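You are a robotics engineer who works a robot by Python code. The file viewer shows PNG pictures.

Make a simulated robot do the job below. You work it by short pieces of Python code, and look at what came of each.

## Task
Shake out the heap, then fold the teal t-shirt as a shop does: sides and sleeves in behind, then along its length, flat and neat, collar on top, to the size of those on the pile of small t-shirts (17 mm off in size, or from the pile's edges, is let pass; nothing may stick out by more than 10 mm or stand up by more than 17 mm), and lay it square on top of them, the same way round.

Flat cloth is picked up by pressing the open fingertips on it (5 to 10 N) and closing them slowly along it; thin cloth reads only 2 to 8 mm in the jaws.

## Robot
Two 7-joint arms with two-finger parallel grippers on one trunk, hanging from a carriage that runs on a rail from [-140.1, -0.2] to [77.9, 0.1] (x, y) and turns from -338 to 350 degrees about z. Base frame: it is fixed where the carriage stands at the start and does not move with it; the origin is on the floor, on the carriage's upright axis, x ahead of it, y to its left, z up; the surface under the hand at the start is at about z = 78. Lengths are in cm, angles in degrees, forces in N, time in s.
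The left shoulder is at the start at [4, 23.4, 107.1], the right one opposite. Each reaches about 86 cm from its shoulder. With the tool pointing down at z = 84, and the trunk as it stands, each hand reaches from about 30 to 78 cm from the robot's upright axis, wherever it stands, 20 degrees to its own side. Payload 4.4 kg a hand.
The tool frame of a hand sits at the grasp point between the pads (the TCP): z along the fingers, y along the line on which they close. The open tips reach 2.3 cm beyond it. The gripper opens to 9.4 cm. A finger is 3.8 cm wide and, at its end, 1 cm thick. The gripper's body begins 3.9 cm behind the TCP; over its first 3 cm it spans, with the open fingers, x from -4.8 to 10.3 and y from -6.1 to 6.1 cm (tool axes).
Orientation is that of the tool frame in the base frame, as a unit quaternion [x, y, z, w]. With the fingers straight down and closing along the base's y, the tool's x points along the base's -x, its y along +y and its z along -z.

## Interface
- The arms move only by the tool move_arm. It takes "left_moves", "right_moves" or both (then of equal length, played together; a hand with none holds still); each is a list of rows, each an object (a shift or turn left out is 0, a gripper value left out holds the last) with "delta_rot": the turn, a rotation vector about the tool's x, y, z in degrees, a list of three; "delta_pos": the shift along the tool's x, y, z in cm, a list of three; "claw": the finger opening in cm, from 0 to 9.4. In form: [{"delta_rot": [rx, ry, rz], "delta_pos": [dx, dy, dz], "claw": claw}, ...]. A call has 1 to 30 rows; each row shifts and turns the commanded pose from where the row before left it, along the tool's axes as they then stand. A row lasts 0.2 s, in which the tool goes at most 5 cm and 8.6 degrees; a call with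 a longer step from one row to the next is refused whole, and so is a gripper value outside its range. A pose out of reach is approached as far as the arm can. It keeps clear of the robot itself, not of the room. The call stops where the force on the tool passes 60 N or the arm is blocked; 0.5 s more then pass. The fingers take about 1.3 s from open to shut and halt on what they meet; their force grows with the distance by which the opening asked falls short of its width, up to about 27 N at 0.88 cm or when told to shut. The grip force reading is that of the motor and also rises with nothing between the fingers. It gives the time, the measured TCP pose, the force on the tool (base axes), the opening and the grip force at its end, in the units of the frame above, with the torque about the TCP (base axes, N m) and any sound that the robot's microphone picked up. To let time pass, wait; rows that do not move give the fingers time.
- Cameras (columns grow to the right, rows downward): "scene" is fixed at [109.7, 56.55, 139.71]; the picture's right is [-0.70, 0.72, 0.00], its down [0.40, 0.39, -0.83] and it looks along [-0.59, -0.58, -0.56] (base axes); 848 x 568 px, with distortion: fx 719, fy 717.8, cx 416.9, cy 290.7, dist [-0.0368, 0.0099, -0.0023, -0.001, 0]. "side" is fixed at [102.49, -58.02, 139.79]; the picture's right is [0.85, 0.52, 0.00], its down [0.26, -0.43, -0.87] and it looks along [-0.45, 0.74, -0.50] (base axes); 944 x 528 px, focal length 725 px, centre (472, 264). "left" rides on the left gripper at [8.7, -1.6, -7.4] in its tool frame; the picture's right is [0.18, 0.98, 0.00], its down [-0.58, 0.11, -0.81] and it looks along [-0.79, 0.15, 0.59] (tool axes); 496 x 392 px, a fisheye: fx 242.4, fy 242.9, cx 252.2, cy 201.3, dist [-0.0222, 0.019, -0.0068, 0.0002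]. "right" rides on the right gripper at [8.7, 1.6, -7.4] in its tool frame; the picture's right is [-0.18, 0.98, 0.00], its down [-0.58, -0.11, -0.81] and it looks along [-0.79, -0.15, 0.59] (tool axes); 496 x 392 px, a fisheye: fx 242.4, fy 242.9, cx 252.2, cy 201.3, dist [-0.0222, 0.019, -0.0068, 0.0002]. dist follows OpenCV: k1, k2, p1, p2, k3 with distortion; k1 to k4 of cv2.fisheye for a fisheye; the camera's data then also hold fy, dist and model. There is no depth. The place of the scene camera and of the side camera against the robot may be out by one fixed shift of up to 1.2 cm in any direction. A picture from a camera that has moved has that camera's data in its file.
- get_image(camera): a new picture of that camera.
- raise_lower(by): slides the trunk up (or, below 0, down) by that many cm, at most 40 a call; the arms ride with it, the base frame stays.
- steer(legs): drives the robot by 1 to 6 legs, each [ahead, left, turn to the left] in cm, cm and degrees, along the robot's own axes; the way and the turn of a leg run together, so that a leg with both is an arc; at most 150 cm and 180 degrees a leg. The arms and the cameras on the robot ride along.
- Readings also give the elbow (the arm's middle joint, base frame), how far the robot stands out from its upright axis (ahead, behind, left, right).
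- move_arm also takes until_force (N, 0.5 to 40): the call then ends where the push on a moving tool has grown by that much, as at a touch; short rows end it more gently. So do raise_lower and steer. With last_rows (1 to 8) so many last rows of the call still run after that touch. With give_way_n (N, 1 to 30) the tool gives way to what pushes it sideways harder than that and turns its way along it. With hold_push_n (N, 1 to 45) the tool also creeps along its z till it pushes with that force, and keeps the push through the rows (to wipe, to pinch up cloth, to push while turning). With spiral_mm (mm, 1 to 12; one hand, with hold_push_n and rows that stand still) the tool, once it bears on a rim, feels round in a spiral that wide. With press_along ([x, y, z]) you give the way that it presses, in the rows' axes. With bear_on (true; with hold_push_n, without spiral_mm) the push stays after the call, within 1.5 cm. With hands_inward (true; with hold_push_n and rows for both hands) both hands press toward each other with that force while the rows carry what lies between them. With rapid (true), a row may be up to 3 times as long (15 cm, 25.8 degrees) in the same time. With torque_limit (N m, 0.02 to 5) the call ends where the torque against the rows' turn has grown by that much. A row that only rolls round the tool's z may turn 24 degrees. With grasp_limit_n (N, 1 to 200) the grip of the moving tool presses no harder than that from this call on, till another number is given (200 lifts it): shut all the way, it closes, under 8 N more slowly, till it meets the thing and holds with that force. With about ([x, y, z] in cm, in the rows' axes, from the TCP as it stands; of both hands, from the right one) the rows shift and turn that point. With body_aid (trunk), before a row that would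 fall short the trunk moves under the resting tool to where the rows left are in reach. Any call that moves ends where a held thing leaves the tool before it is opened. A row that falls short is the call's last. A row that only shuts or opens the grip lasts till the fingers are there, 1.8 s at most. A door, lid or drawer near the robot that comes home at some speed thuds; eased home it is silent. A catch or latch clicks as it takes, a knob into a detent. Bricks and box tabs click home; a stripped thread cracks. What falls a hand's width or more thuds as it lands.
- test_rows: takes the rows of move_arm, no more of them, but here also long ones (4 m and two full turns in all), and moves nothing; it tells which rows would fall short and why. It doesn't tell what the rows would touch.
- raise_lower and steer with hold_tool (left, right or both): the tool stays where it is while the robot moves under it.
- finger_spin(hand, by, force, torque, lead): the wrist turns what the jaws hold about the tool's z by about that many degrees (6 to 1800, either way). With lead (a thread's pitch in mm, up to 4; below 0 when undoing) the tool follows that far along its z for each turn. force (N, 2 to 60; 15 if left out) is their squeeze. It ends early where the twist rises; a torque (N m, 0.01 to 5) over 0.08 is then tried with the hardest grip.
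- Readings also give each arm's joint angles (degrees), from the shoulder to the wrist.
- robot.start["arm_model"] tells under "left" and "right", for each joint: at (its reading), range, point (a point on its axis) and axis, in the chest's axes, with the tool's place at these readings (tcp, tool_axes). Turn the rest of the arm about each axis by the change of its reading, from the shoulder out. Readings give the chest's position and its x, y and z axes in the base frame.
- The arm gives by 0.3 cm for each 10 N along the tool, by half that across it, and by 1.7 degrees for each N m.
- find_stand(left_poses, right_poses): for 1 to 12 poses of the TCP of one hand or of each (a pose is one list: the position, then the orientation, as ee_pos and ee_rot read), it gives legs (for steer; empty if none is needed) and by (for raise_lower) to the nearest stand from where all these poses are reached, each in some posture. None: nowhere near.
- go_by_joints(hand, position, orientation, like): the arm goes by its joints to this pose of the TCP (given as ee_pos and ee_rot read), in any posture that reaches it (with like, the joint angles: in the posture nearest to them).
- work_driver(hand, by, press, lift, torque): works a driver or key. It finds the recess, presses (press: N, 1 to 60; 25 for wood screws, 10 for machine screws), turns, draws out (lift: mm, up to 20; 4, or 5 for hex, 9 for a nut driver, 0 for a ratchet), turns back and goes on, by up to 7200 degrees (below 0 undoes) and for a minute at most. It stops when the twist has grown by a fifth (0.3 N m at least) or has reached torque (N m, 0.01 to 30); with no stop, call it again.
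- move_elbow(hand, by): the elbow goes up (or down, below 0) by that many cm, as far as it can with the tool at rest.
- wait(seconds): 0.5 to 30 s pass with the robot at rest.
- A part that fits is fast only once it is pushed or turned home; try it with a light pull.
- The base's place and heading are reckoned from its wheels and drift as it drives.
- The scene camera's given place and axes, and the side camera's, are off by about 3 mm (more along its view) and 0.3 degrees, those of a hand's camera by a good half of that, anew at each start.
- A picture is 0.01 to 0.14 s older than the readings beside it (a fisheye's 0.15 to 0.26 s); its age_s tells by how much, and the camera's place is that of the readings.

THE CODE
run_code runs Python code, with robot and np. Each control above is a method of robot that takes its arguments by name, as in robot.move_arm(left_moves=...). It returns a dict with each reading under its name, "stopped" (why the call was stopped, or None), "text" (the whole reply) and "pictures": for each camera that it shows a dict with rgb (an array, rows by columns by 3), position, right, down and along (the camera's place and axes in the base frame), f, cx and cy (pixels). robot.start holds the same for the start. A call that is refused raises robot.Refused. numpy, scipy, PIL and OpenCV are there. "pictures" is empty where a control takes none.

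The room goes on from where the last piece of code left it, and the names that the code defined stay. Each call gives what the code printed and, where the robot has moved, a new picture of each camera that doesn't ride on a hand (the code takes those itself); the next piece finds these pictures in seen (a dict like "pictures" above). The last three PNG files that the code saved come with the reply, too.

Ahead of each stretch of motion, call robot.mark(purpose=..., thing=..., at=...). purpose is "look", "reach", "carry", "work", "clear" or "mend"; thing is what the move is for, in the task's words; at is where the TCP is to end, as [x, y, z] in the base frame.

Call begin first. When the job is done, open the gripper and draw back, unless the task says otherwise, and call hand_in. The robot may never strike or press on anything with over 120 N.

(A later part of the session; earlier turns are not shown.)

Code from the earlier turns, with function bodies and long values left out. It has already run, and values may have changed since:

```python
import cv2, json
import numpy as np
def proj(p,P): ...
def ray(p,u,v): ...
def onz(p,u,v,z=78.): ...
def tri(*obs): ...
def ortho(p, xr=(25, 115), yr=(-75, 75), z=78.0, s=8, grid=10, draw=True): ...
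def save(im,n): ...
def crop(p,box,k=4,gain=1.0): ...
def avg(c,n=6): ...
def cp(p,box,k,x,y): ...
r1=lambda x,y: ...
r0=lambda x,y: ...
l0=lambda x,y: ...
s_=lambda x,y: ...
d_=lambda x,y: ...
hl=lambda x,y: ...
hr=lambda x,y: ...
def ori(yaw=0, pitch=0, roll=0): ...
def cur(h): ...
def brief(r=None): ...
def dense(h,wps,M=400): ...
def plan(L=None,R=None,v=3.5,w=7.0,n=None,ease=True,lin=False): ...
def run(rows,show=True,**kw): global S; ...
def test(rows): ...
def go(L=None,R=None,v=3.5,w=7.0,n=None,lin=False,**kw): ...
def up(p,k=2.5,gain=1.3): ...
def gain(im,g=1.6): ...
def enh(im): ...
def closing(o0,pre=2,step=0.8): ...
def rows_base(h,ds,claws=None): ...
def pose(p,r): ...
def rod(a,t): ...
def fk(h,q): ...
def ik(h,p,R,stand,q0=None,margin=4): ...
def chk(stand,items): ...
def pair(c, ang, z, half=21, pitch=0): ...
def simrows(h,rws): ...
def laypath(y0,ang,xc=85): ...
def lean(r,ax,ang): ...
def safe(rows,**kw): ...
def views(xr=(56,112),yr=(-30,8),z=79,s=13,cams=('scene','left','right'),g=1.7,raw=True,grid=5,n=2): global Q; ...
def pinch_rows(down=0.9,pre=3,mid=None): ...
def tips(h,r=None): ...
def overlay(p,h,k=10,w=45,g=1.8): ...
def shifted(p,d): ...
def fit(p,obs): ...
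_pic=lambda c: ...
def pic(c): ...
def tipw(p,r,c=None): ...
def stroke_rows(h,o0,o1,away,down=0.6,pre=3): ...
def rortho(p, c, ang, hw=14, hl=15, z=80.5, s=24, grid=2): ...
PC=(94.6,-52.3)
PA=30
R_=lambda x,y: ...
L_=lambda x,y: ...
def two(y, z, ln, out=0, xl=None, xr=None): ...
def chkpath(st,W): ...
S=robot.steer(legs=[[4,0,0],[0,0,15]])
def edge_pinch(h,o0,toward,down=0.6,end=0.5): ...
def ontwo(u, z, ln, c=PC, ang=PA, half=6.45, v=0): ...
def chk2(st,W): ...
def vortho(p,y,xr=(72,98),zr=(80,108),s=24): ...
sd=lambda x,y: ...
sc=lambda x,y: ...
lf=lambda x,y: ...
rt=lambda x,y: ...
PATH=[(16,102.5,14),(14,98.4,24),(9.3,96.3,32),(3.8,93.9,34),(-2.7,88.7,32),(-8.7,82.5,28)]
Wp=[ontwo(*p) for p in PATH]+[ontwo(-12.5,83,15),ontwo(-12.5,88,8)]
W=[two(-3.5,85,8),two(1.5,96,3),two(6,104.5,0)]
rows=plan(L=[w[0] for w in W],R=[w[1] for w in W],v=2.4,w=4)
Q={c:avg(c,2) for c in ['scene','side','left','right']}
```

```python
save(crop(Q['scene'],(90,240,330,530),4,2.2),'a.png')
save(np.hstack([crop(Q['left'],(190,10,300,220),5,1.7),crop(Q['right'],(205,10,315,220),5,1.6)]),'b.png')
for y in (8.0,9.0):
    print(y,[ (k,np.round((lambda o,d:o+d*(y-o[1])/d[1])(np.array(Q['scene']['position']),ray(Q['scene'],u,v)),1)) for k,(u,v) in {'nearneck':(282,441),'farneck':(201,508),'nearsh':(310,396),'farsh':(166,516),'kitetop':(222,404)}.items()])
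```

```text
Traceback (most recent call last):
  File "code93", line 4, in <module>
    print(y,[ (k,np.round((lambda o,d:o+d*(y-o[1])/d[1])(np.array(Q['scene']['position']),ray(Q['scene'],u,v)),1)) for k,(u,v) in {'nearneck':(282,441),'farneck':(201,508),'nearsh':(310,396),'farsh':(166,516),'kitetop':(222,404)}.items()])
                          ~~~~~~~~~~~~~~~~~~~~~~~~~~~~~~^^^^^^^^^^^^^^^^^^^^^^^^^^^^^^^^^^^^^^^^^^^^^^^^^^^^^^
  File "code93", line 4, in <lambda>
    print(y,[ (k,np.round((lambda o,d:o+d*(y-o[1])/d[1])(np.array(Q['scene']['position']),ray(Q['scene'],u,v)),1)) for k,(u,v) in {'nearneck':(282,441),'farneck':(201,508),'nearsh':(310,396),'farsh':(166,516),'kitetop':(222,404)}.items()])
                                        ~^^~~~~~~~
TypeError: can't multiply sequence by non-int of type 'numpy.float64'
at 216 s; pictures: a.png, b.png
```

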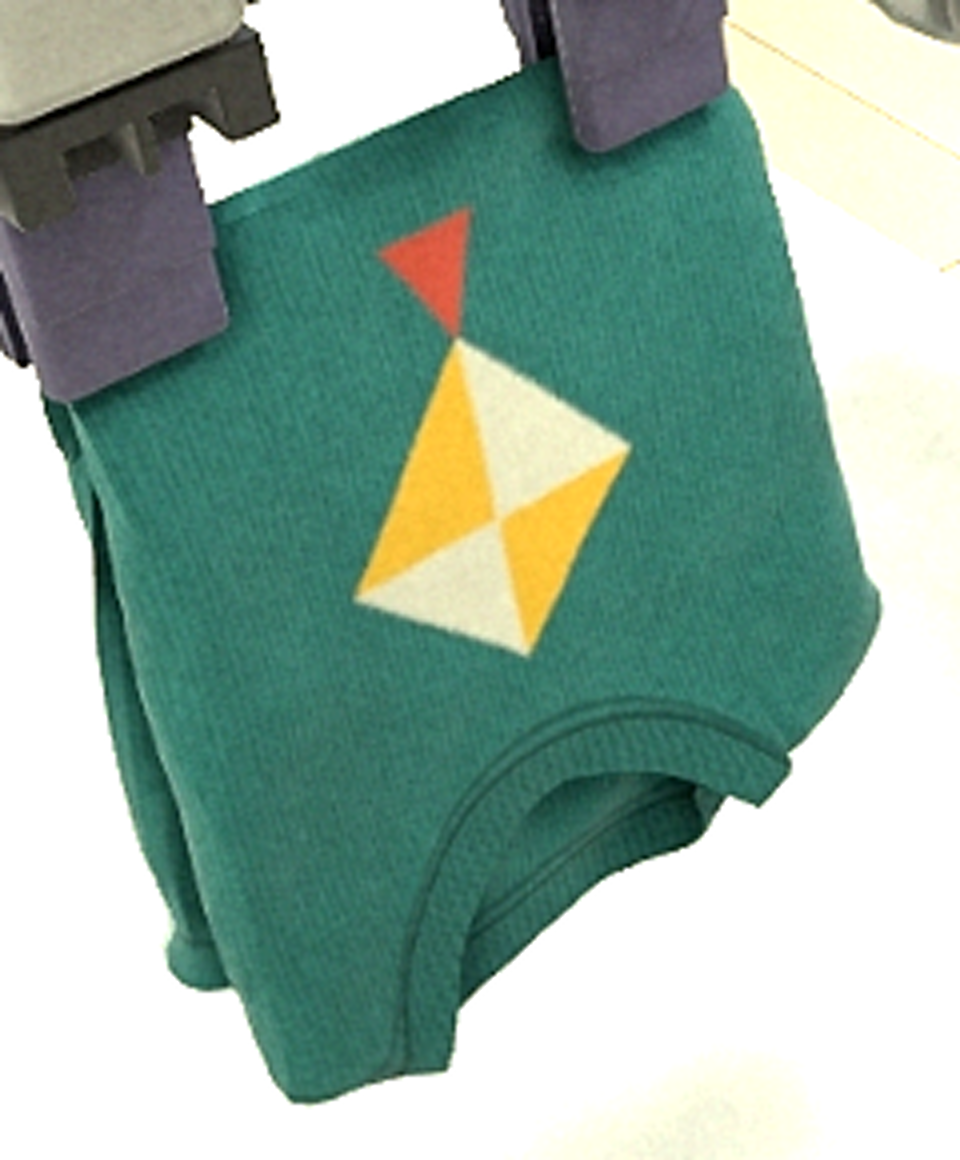

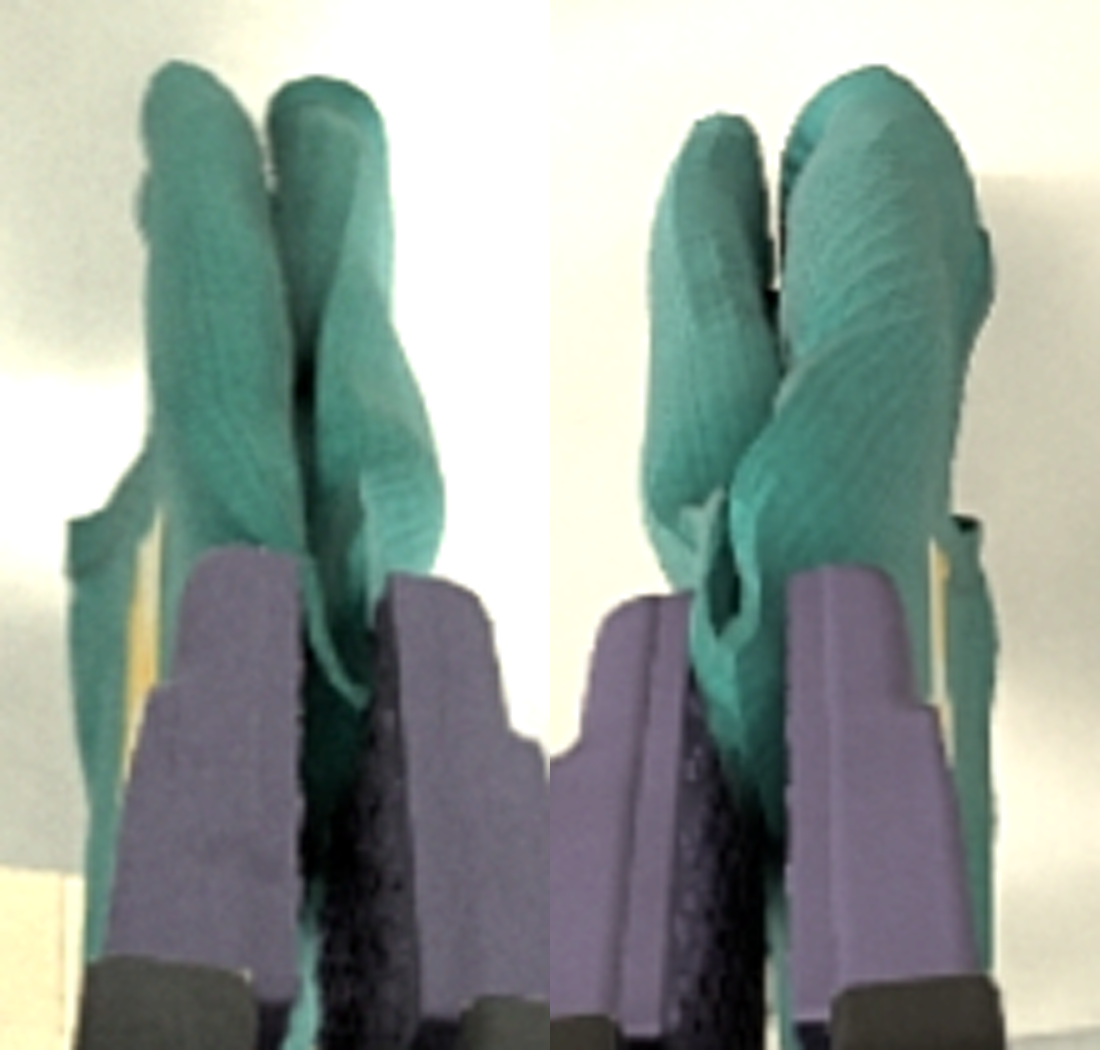

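```python
sc=lambda x,y:cp(Q['scene'],(90,240),4,x,y); lf=lambda x,y:cp(Q['left'],(190,10),5,x,y); rt=lambda x,y:cp(Q['right'],(205,10),5,x-550,y)
pts={'near neck in':[sc(757,805),lf(68,522)],'near neck out':[sc(790,768),lf(68,578),rt(988,235)],
'far neck in':[sc(447,1068),rt(975,520),lf(140,225)],'far neck out':[sc(405,1072),lf(140,175)],'far sh':[sc(298,1102),lf(175,62)],'near sh':[sc(880,600),rt(880,66)],
'kite top':[sc(528,656),lf(158,512),rt(932,538)]}
for k,v in pts.items(): print(k,tri(*v))
def ony(p,u,v,y):
    o,d=ray(p,u,v); return np.round(o+d*(y-o[1])/d[1],1)
for k,xy in {'foldL':(215,205),'foldR':(550,60)}.items(): print(k,ony(*sc(*xy),6.0))
for k,xy in {'redL':(379,254),'redR':(470,207),'kitebot':(458,338)}.items(): print(k,ony(*sc(*xy),7.2),ony(*sc(*xy),7.8))
for k,uv in {'hem near':(568,375),'hem far':(730,421),'hem mid':(650,404)}.items(): print(k,[ony(Q['side'],*uv,y) for y in (3.5,4.5)])
```

```text
near neck in (array([80.99, 11.05, 86.17]), [0.07, 0.07])
near neck out (array([79.74, 10.79, 86.71]), [0.18, 0.18, 0.26])
far neck in (array([89.73, 10.05, 83.64]), [0.56, 0.39, 0.63])
far neck out (array([90.92, 10.3 , 84.2 ]), [0.26, 0.26])
far sh (array([93.74,  9.83, 84.76]), [0.11, 0.11])
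near sh (array([75.06,  8.75, 88.  ]), [0.15, 0.15])
kite top (array([85.04,  8.25, 91.83]), [0.36, 0.41, 0.1])
foldL [ 88.6   6.  106.1]
foldR [ 80.3   6.  106.1]
redL [ 85.8   7.2 104.1] [ 86.1   7.8 104.5]
redR [ 83.5   7.2 104.2] [ 83.8   7.8 104.6]
kitebot [ 84.4   7.2 101. ] [ 84.7   7.8 101.5]
hem near [array([76.7,  3.5, 87.6]), array([76.3,  4.5, 86.7])]
hem far [array([94.7,  3.5, 89.2]), array([94.6,  4.5, 88.3])]
hem mid [array([86.4,  3.5, 87.7]), array([86.2,  4.5, 86.8])]
at 216 s; pictures: none, as the robot has not moved
```

```python
import os,glob
print(os.getcwd(),sorted(glob.glob('*.png')))
def ispic(v): return isinstance(v,dict) and 'rgb' in v
for k,v in list(globals().items()):
    if k.startswith('_'): continue
    if ispic(v): print(k,'pic',v['rgb'].shape,np.round(v['position'],1))
    elif isinstance(v,dict) and v and all(ispic(x) for x in v.values()): print(k,'dict',{c:np.round(x['position'],0).tolist() for c,x in v.items()})
    elif isinstance(v,np.ndarray) and v.ndim==3: print(k,'arr',v.shape)
```

```text
/workdir/runs/start0 ['a.png', 'b.png', 'c.png', 'left.png', 'o1.png', 'o2.png', 'right.png']
seen dict {'scene': [110.0, 57.0, 140.0], 'side': [102.0, -58.0, 140.0]}
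P0 dict {'left': [37.0, 26.0, 120.0], 'right': [46.0, -23.0, 117.0], 'scene': [110.0, 57.0, 140.0], 'side': [102.0, -58.0, 140.0]}
P1 dict {'left': [66.0, 26.0, 120.0], 'right': [75.0, -23.0, 117.0]}
P2 dict {'left': [54.0, 0.0, 103.0], 'right': [70.0, -18.0, 103.0]}
b arr (576, 1008, 3)
P3 dict {'left': [65.0, 23.0, 90.0], 'right': [64.0, -18.0, 90.0]}
Q dict {'scene': [108.0, 57.0, 140.0], 'side': [102.0, -58.0, 140.0], 'left': [100.0, 8.0, 114.0], 'right': [70.0, 8.0, 114.0]}
P4 dict {'left': [64.0, 29.0, 102.0], 'scene': [110.0, 57.0, 140.0], 'side': [102.0, -58.0, 140.0]}
Q0 pic (392, 496, 3) [89.7 -4.4 89.3]
Qa dict {'scene': [108.0, 57.0, 140.0], 'side': [102.0, -58.0, 140.0], 'left': [100.0, -6.0, 90.0], 'right': [70.0, -6.0, 90.0]}
p1 pic (568, 848, 3) [108.3  57.2 140.1]
p2 pic (528, 944, 3) [101.6 -58.2 140.1]
at 216 s; pictures: none, as the robot has not moved
```

```python
Q={c:avg(c,8) for c in ['scene','side','left','right']}
def st(im,lo,hi): return np.clip((im.astype(float)-lo)/(hi-lo)*255,0,255).astype(np.uint8)
g=lambda p,box,k: cv2.resize(p['rgb'][box[1]:box[3],box[0]:box[2],1],None,fx=k,fy=k,interpolation=cv2.INTER_CUBIC)
save(st(g(Q['scene'],(195,370,325,490),9),15,80),'a.png')
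save(st(g(Q['right'],(215,15,305,140),8),30,130),'b.png')
save(st(g(Q['side'],(555,225,760,435),5),30,130),'c.png')
```

```text
at 216 s; pictures: a.png, b.png, c.png
```

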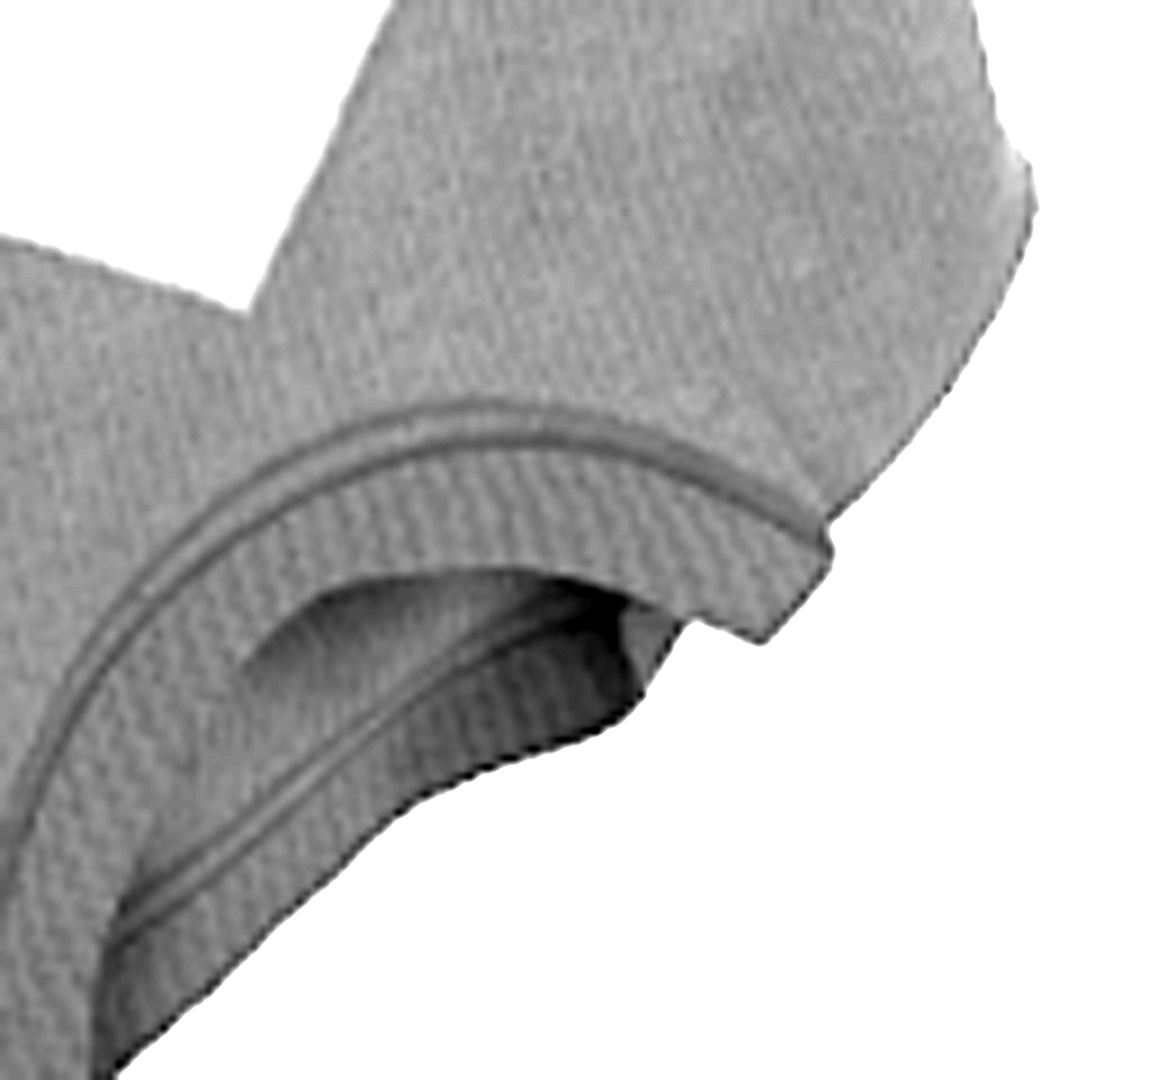

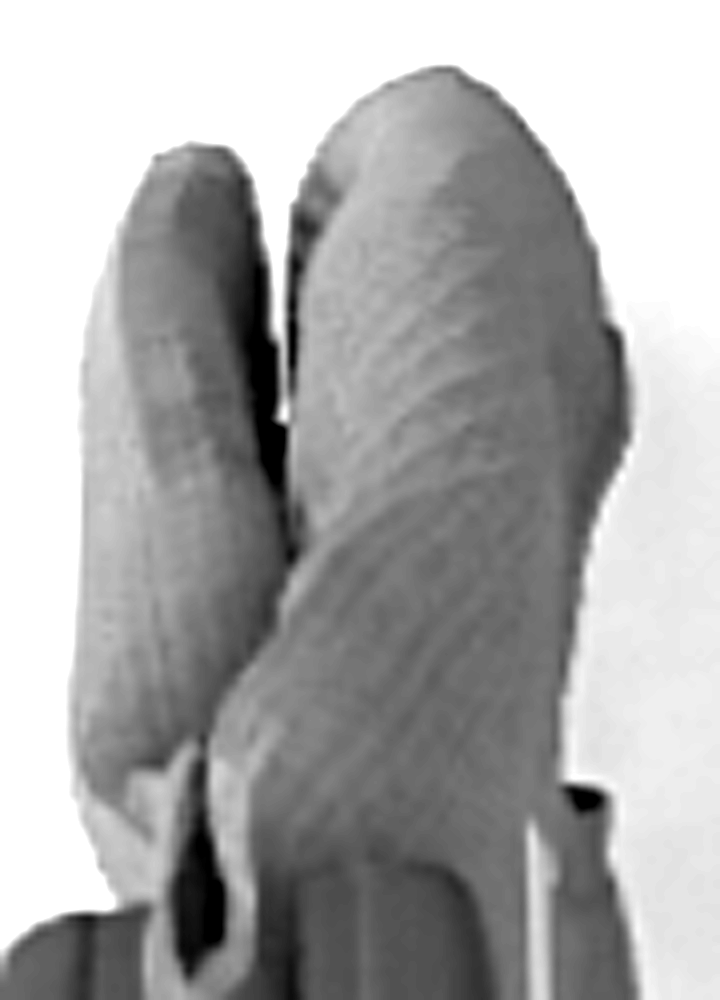

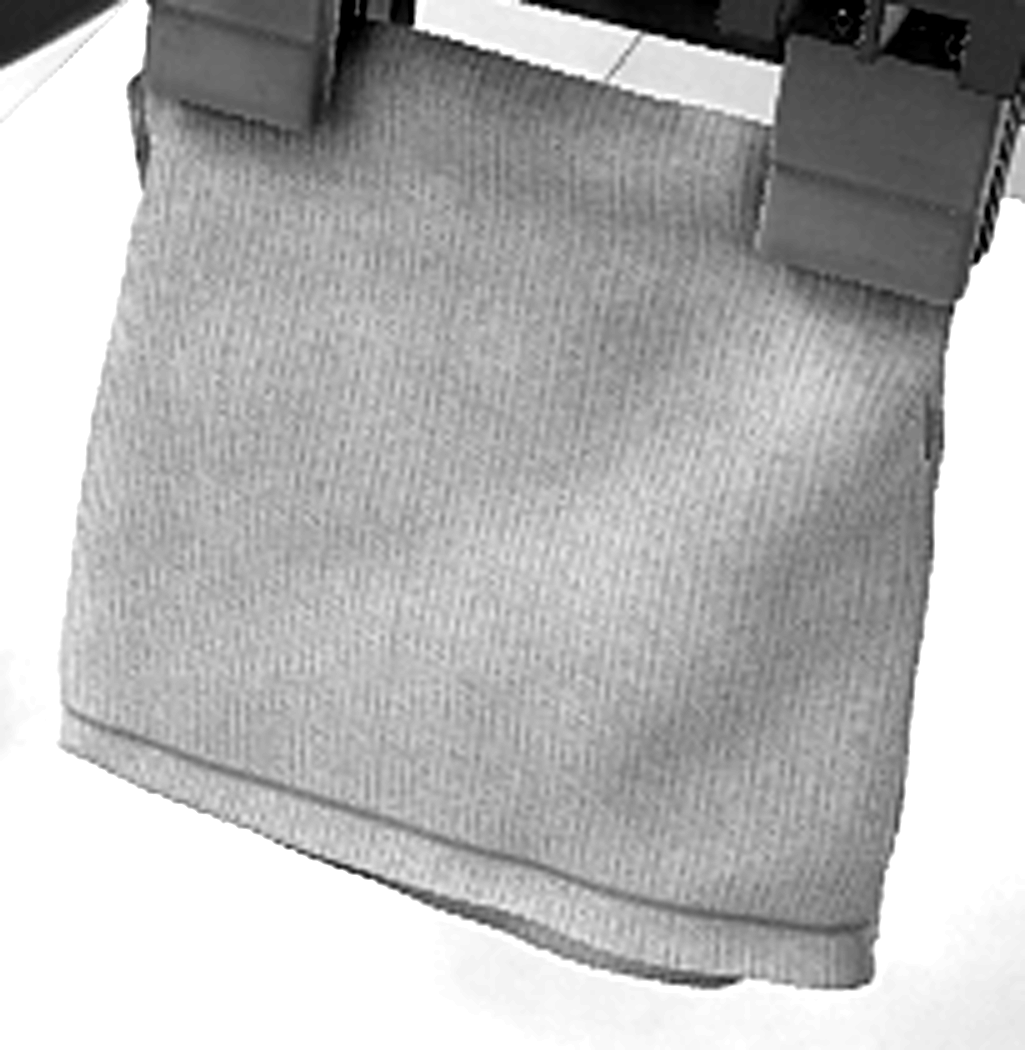

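```python
print(tri((Q['scene'],540,276),(Q['side'],318,346)))
print(tri((Q['scene'],606,25),(Q['side'],134,103)))
for k,(u,v) in {'a':(318,346),'b':(408,232)}.items():
    o,d=ray(Q['side'],u,v); print(k,[np.round(o+d*(z-o[2])/d[2],1).tolist() for z in (80,85,90,95)])
o,d=ray(Q['scene'],540,276); print([np.round(o+d*(z-o[2])/d[2],1).tolist() for z in (80,85,90,95)])
print(S['stands out'],S['chest position'],S['robot x, y, heading'])
save(np.vstack([up(Q['side'],1.2,1.2)]),'a.png')
```

```text
(array([32.09,  6.36, 77.15]), [4.18, 4.18])
(array([ 10.42,   0.77, 111.19]), [1.88, 1.88])
a [[40.9, 0.1, 80.0], [45.9, -4.8, 85.0], [51.0, -9.6, 90.0], [56.0, -14.5, 95.0]]
b [[31.4, 34.4, 80.0], [37.2, 26.7, 85.0], [43.1, 19.0, 90.0], [48.9, 11.3, 95.0]]
[[29.0, 6.6, 80.0], [35.6, 10.8, 85.0], [42.2, 15.0, 90.0], [48.8, 19.2, 95.0]]
[62.0, 9.0, 30.0, 43.0] [41.16, 0.09, 107.24] [41.29, -0.04, 15.0]
at 216 s; pictures: a.png
```

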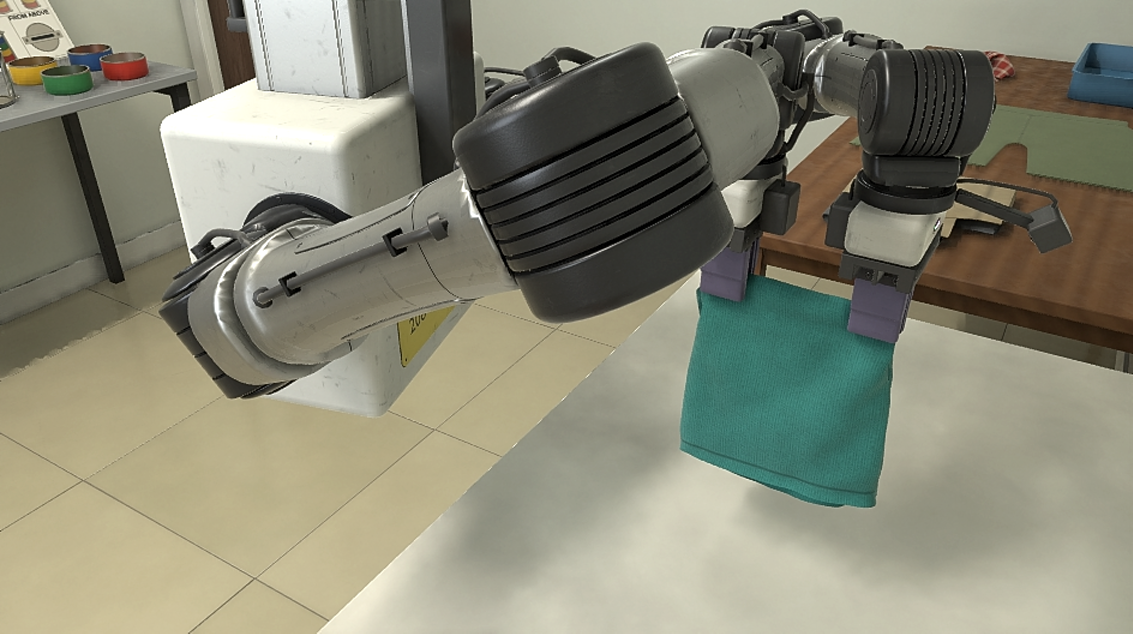

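```python
robot.mark(purpose='carry',thing='teal t-shirt',at=[72.8,-43.6,106.6])
dx=25.3
S=robot.steer(legs=[[0,0,-90],[dx*np.cos(np.radians(75)),dx*np.sin(np.radians(75)),0]])
brief(); print(S['robot x, y, heading'],S['stands out'],S['chest position'])
Q={c:avg(c,4) for c in ['scene','side','left','right']}
save(np.hstack([up(Q['left'],1.6,1.5),up(Q['right'],1.6,1.5)]),'b.png')
save(np.hstack([rortho(Q[c],PC,PA,z=80.6) for c in ('left','right')]),'a.png')
```

```text
t 221.8 stopped: None
  left [72.23, -50.01, 106.6] ypr [90.   0.1 -0.2] F [-1.1, 0.9, 1.1] open 0.69 g 27.1 elb [99.29, -32.7, 116.7]
  right [72.3, -37.19, 106.6] ypr [-89.7  -0.4  -0.1] F [0.2, -0.9, -1.0] open 0.75 g 27.0 elb [40.2, -42.1, 126.0]
[66.22, 0.44, -74.9] [62.0, 9.0, 30.0, 43.0] [66.27, 0.15, 107.25]
at 224 s; pictures: scene, side, b.png, a.png
```

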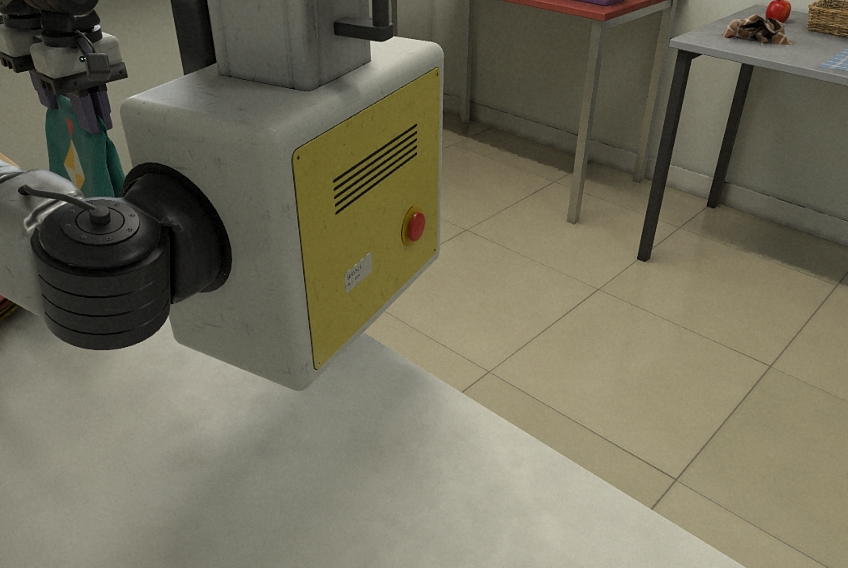

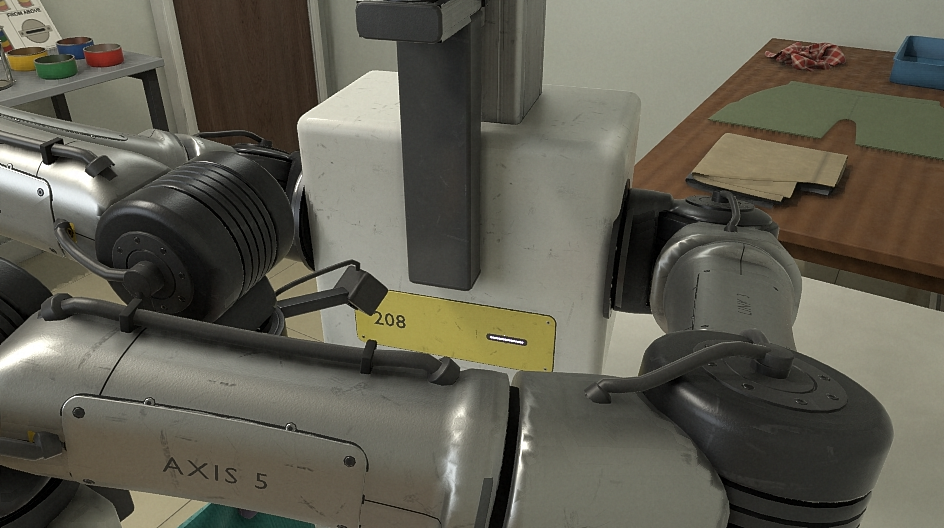

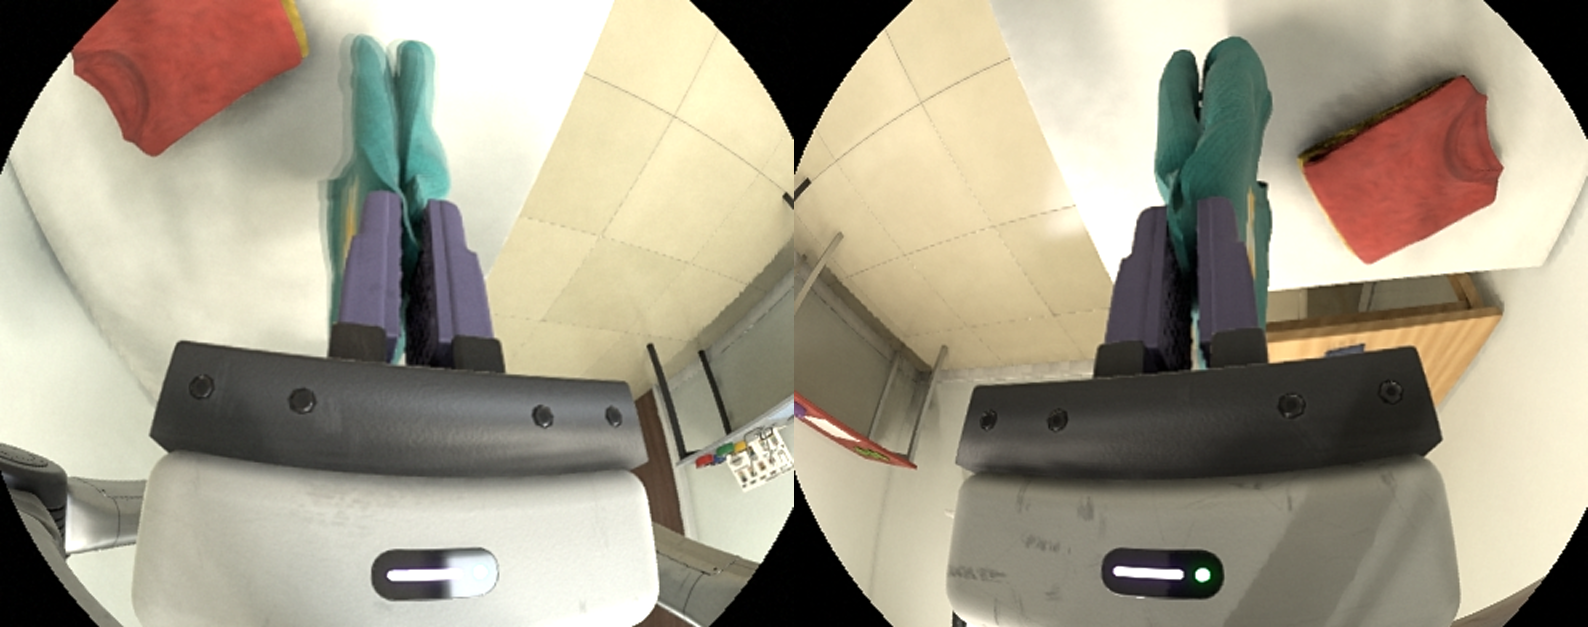

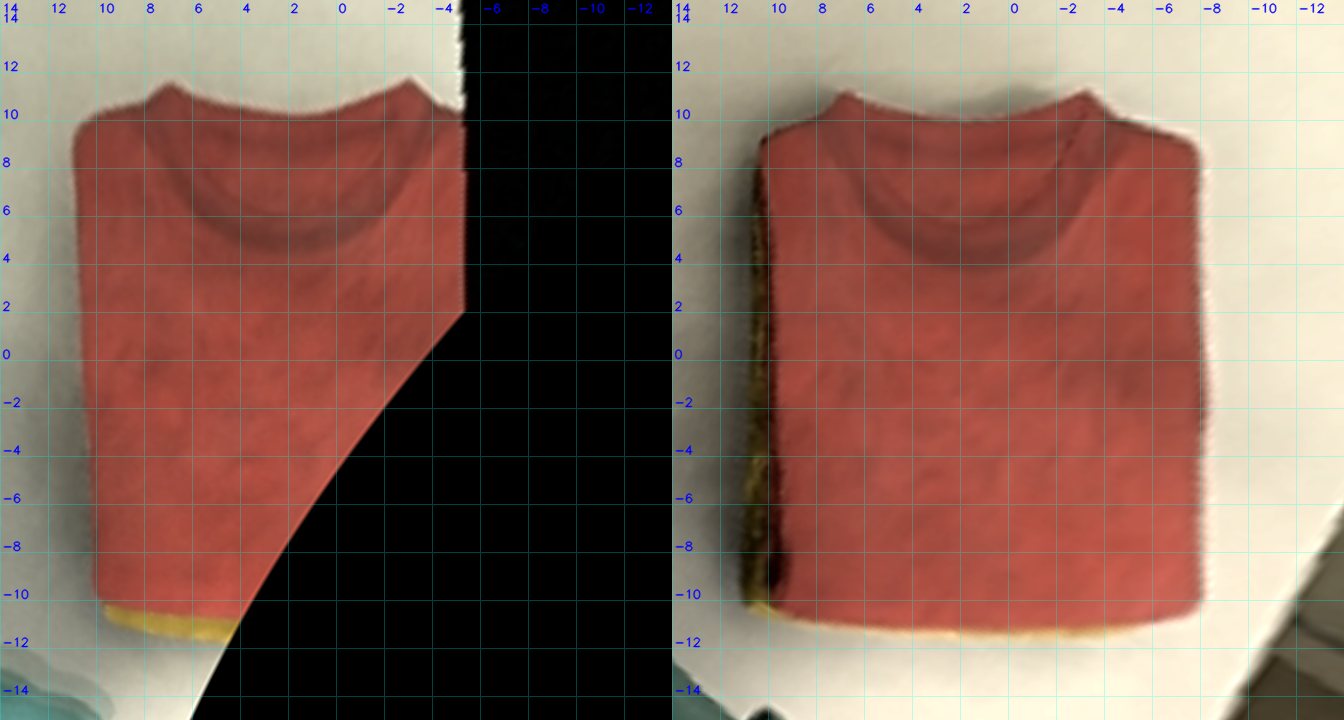

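```python
Q={c:avg(c,4) for c in ['left','right']}
QA=Q
def uv2xy(u,v,c=PC,ang=PA):
    a=np.array([np.cos(np.radians(ang)),np.sin(np.radians(ang))]);b=np.array([-a[1],a[0]]);return np.array(c)+u*a+v*b
def xy2uv(p,c=None,ang=None):
    c=PC if c is None else c; ang=PA if ang is None else ang
    a=np.array([np.cos(np.radians(ang)),np.sin(np.radians(ang))]);b=np.array([-a[1],a[0]]);d=np.array(p[:2])-c;return np.round([d@a,d@b]+list(p[2:]),2)
def rp(p,x,y,c=None,ang=None,z=80.6,hw=14,hl=15,s=24):
    # point of an rortho picture -> (picture,u,v)
    c=PC if c is None else c; ang=PA if ang is None else ang
    xy=uv2xy(hl-(y+.5)/s,hw-(x+.5)/s,c,ang);q=proj(p,np.array([[xy[0],xy[1],z]]))[0];return (p,q[0],q[1])
for k,(l,r) in {'neckN':((170,83),(846,92)),'neckF':((409,78),(1087,91)),'shN':((76,135),(762,140)),'foldN':((97,598),(785,598)),'collarbottom':((292,255),(975,270))}.items():
    t=tri(rp(Q['left'],*l),rp(Q['right'],r[0]-672,r[1])); print(k,xy2uv(t[0]),t[1])
print(Q['left']['position'],Q['right']['position'])
```

```text
neckN [11.06  6.91 80.96] [0.09, 0.09]
neckF [11.02 -2.86 81.17] [0.12, 0.12]
shN [ 8.8  10.68 81.27] [0.05, 0.05]
foldN [-10.     9.77  81.22] [0.16, 0.16]
collarbottom [ 3.61  1.95 81.4 ] [0.12, 0.12]
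[ 73.95 -58.59 114.05] [ 74.01 -28.52 114.15]
at 224 s; pictures: none, as the robot has not moved
```

```python
PC_old,PA_old=PC,PA
PC=tuple(uv2xy(0,1.5,PC_old,PA_old));PA=31.8
print(PC)
def on2(u,z,ln,v=-0.3): return ontwo(u,z,ln,c=PC,ang=PA,v=v)
PATH=[(15.5,103.2,12),(13.8,99,24),(9.5,96.9,32),(4.2,94.5,34),(-2.2,89.3,32),(-8.0,83.1,28)]
Wp=[on2(*p) for p in PATH]
stand=(66.25,-74.9,107.25)
print(chk2(stand,Wp+[on2(-12,84,15),on2(-12,89,8)]))
mid=ontwo(0,104.5,4,c=(91,-43.5),ang=17)
rows=plan(L=[mid[0],Wp[0][0]],R=[mid[1],Wp[0][1]],v=2.6,w=4)
print(len(rows['left_moves']))
print(robot.test_rows(**rows)['text'])
allr=plan(L=[mid[0]]+[w[0] for w in Wp],R=[mid[1]]+[w[1] for w in Wp],v=3.5,w=7)
print(len(allr['left_moves']),robot.test_rows(**allr)['text'])
```

```text
(np.float64(93.85), np.float64(-51.00096189432334))
([[0.0, 0.0, 0.0, 0.0, 0.0, 0.0, 0.0, 0.0], [0.0, 0.0, 0.0, 0.0, 0.0, 0.0, 0.0, 0.0]], 119, 121)
17
every row is in reach
22 every row is in reach
at 224 s; pictures: scene, side
```

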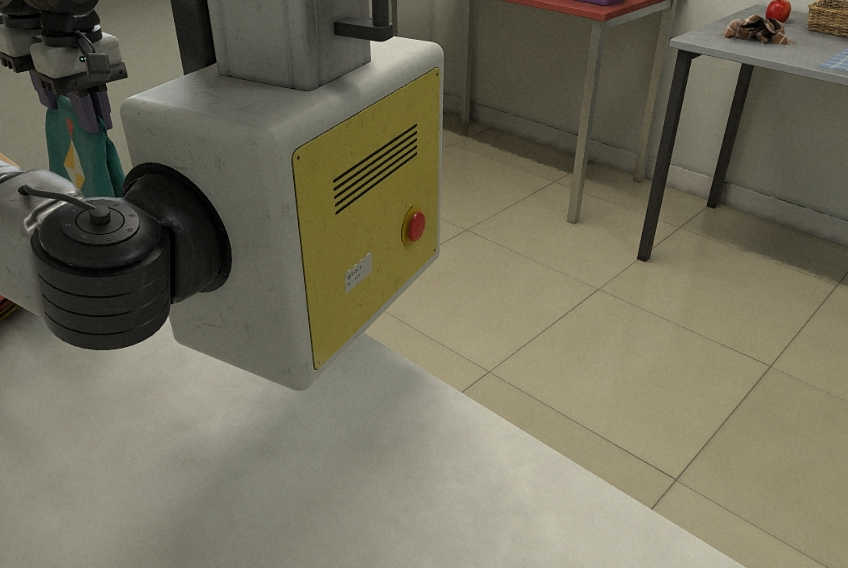

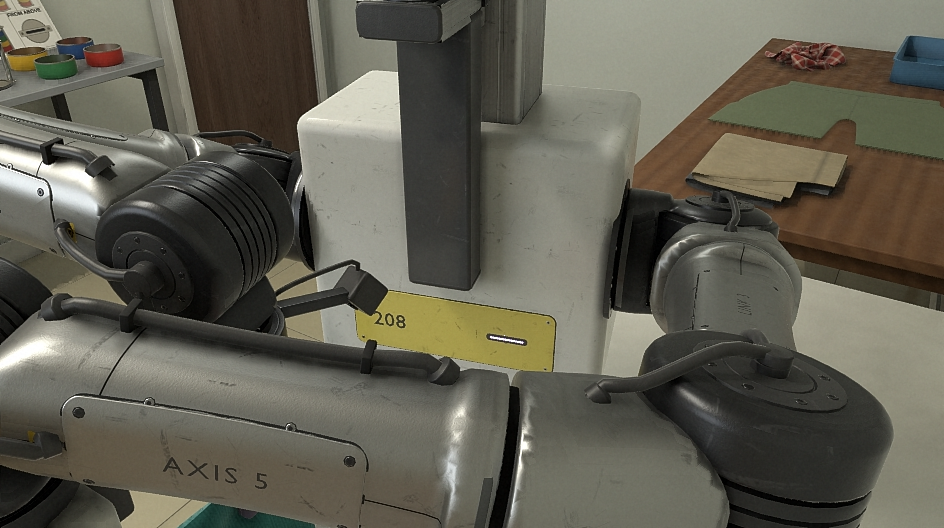

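```python
e=[onz(Q['right'],(1545-794)/1.6,265/1.6,78.2),onz(Q['left'],50/1.6,250/1.6,78.2),onz(Q['left'],110/1.6,345/1.6,78.2),onz(Q['left'],15/1.6,175/1.6,78.2)]
print(np.round(e,1))
if min(x[0] for x in e)>125.8:
    robot.mark(purpose='carry',thing='teal t-shirt',at=[106.8,-43.3,105.4])
    run(rows)
    robot.wait(seconds=0.5) if False else None
    Q={c:avg(c,4) for c in ['scene','side','left','right']}
    Q={c:avg(c,4) for c in ['left','right']}
    save(np.hstack([up(Q['left'],1.6,1.5),up(Q['right'],1.6,1.5)]),'b.png')
    save(np.hstack([rortho(Q[c],PC,PA,z=81.1) for c in ('left','right')]),'a.png')
```

```text
[[127.3 -70.2  78.2]
 [127.2 -19.3  78.2]
 [127.2  10.3  78.2]
 [126.9 -35.1  78.2]]
t 227.7 stopped: None
  left [110.29, -48.77, 105.39] ypr [121.8  -0.3 -12.1] F [-1.2, 1.3, 1.5] open 0.69 g 27.2 elb [118.4, -20.0, 117.4]
  right [103.38, -37.86, 105.35] ypr [-58.5   0.   12.1] F [-0.9, -1.7, 0.2] open 0.75 g 27.1 elb [68.0, -37.2, 118.3]
at 229 s; pictures: scene, side, b.png, a.png
```

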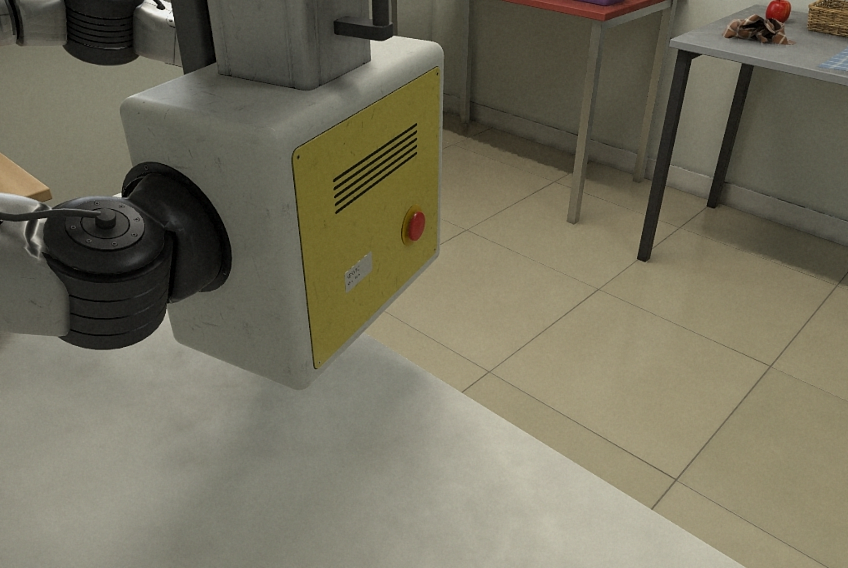

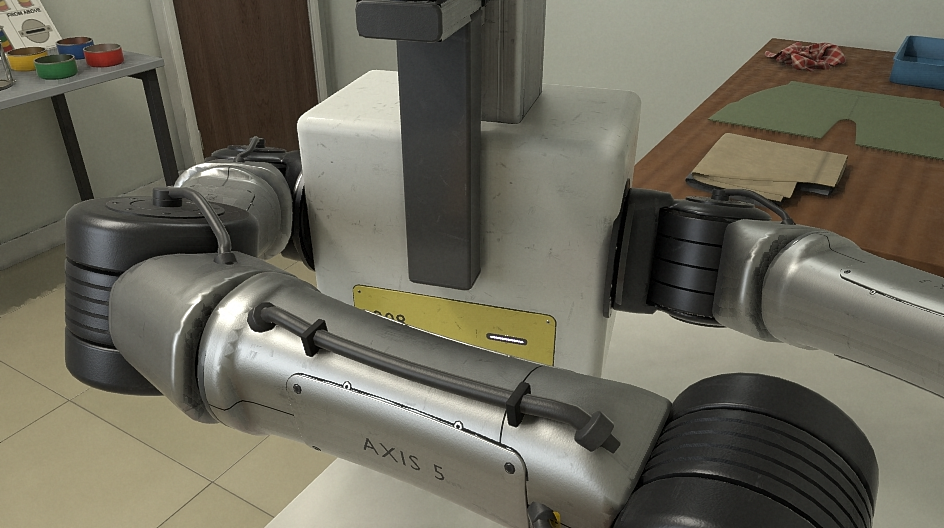

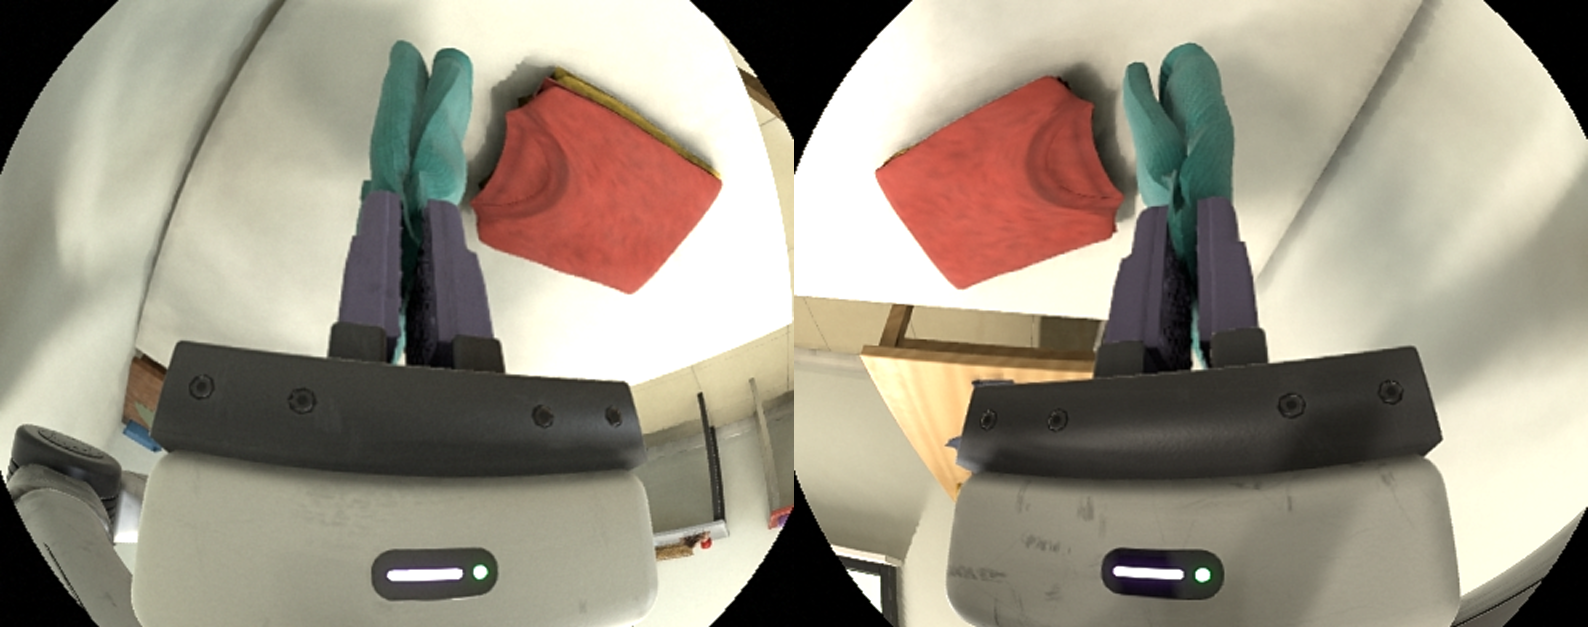

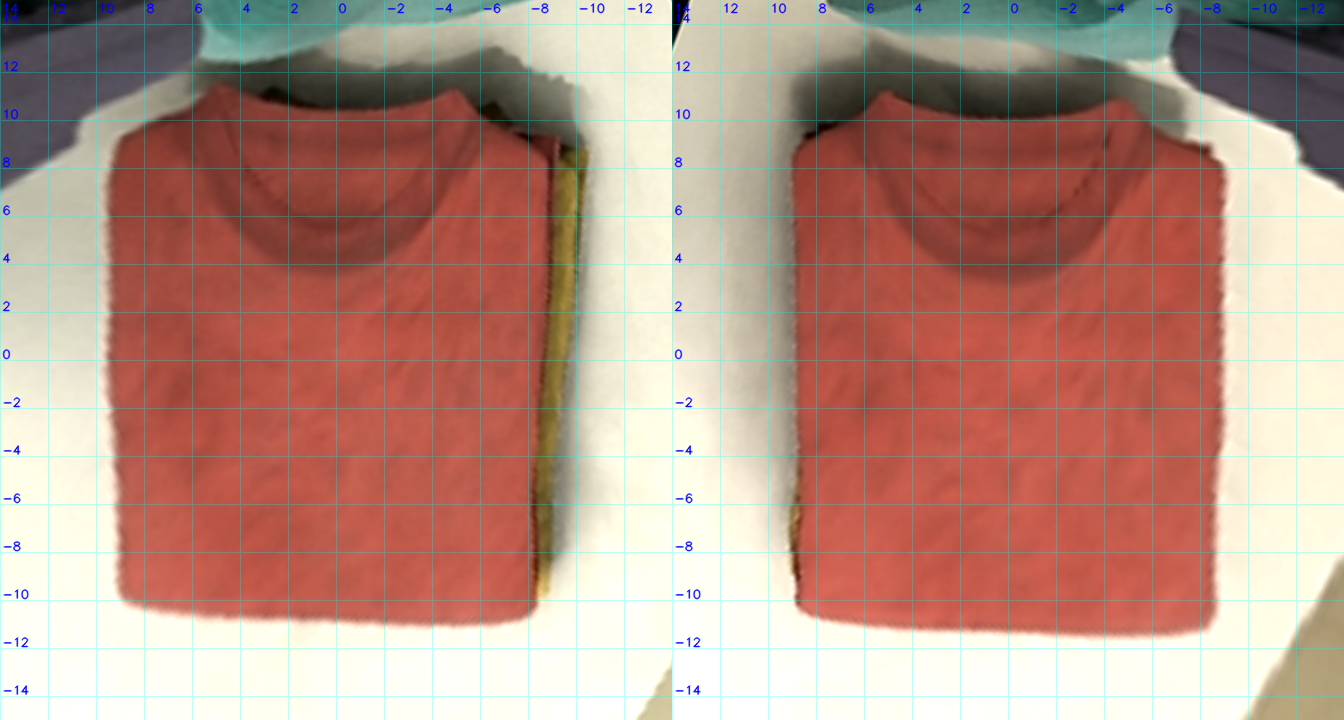

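```python
QB=Q
PC=tuple(uv2xy(0,0.2,PC,PA));PA=31.3
PATH=[(13.6,98.6,24),(10.5,96.2,31),(4.2,94.2,34),(-2.2,89.3,32),(-7.7,83.1,28)]
Wp=[on2(*p) for p in PATH]
rows=plan(L=[w[0] for w in Wp],R=[w[1] for w in Wp],v=1.7,w=4)
print(len(rows['left_moves']))
robot.mark(purpose='carry',thing='teal t-shirt',at=list(np.round((Wp[-1][0][0]+Wp[-1][1][0])/2,1)))
safe(rows)
def pv(z=83.0,n=4,k=1.6):
    global Q
    Q={c:avg(c,n) for c in ['left','right']}
    save(np.hstack([up(Q['left'],k,1.5),up(Q['right'],k,1.5)]),'b.png')
    save(np.hstack([rortho(Q[c],PC,PA,z=z) for c in ('left','right')]),'a.png')
pv()
```

```text
21
t 233.6 stopped: None
  left [89.65, -61.08, 85.33] ypr [121.4   0.3 -28.1] F [-0.1, 2.6, 5.3] open 0.72 g 27.0 elb [93.8, -35.0, 106.5]
  right [83.13, -50.27, 85.41] ypr [-58.4  -0.2  28. ] F [0.3, 1.0, 2.8] open 0.75 g 27.1 elb [45.0, -47.3, 104.4]
at 234 s; pictures: scene, side, b.png, a.png
```

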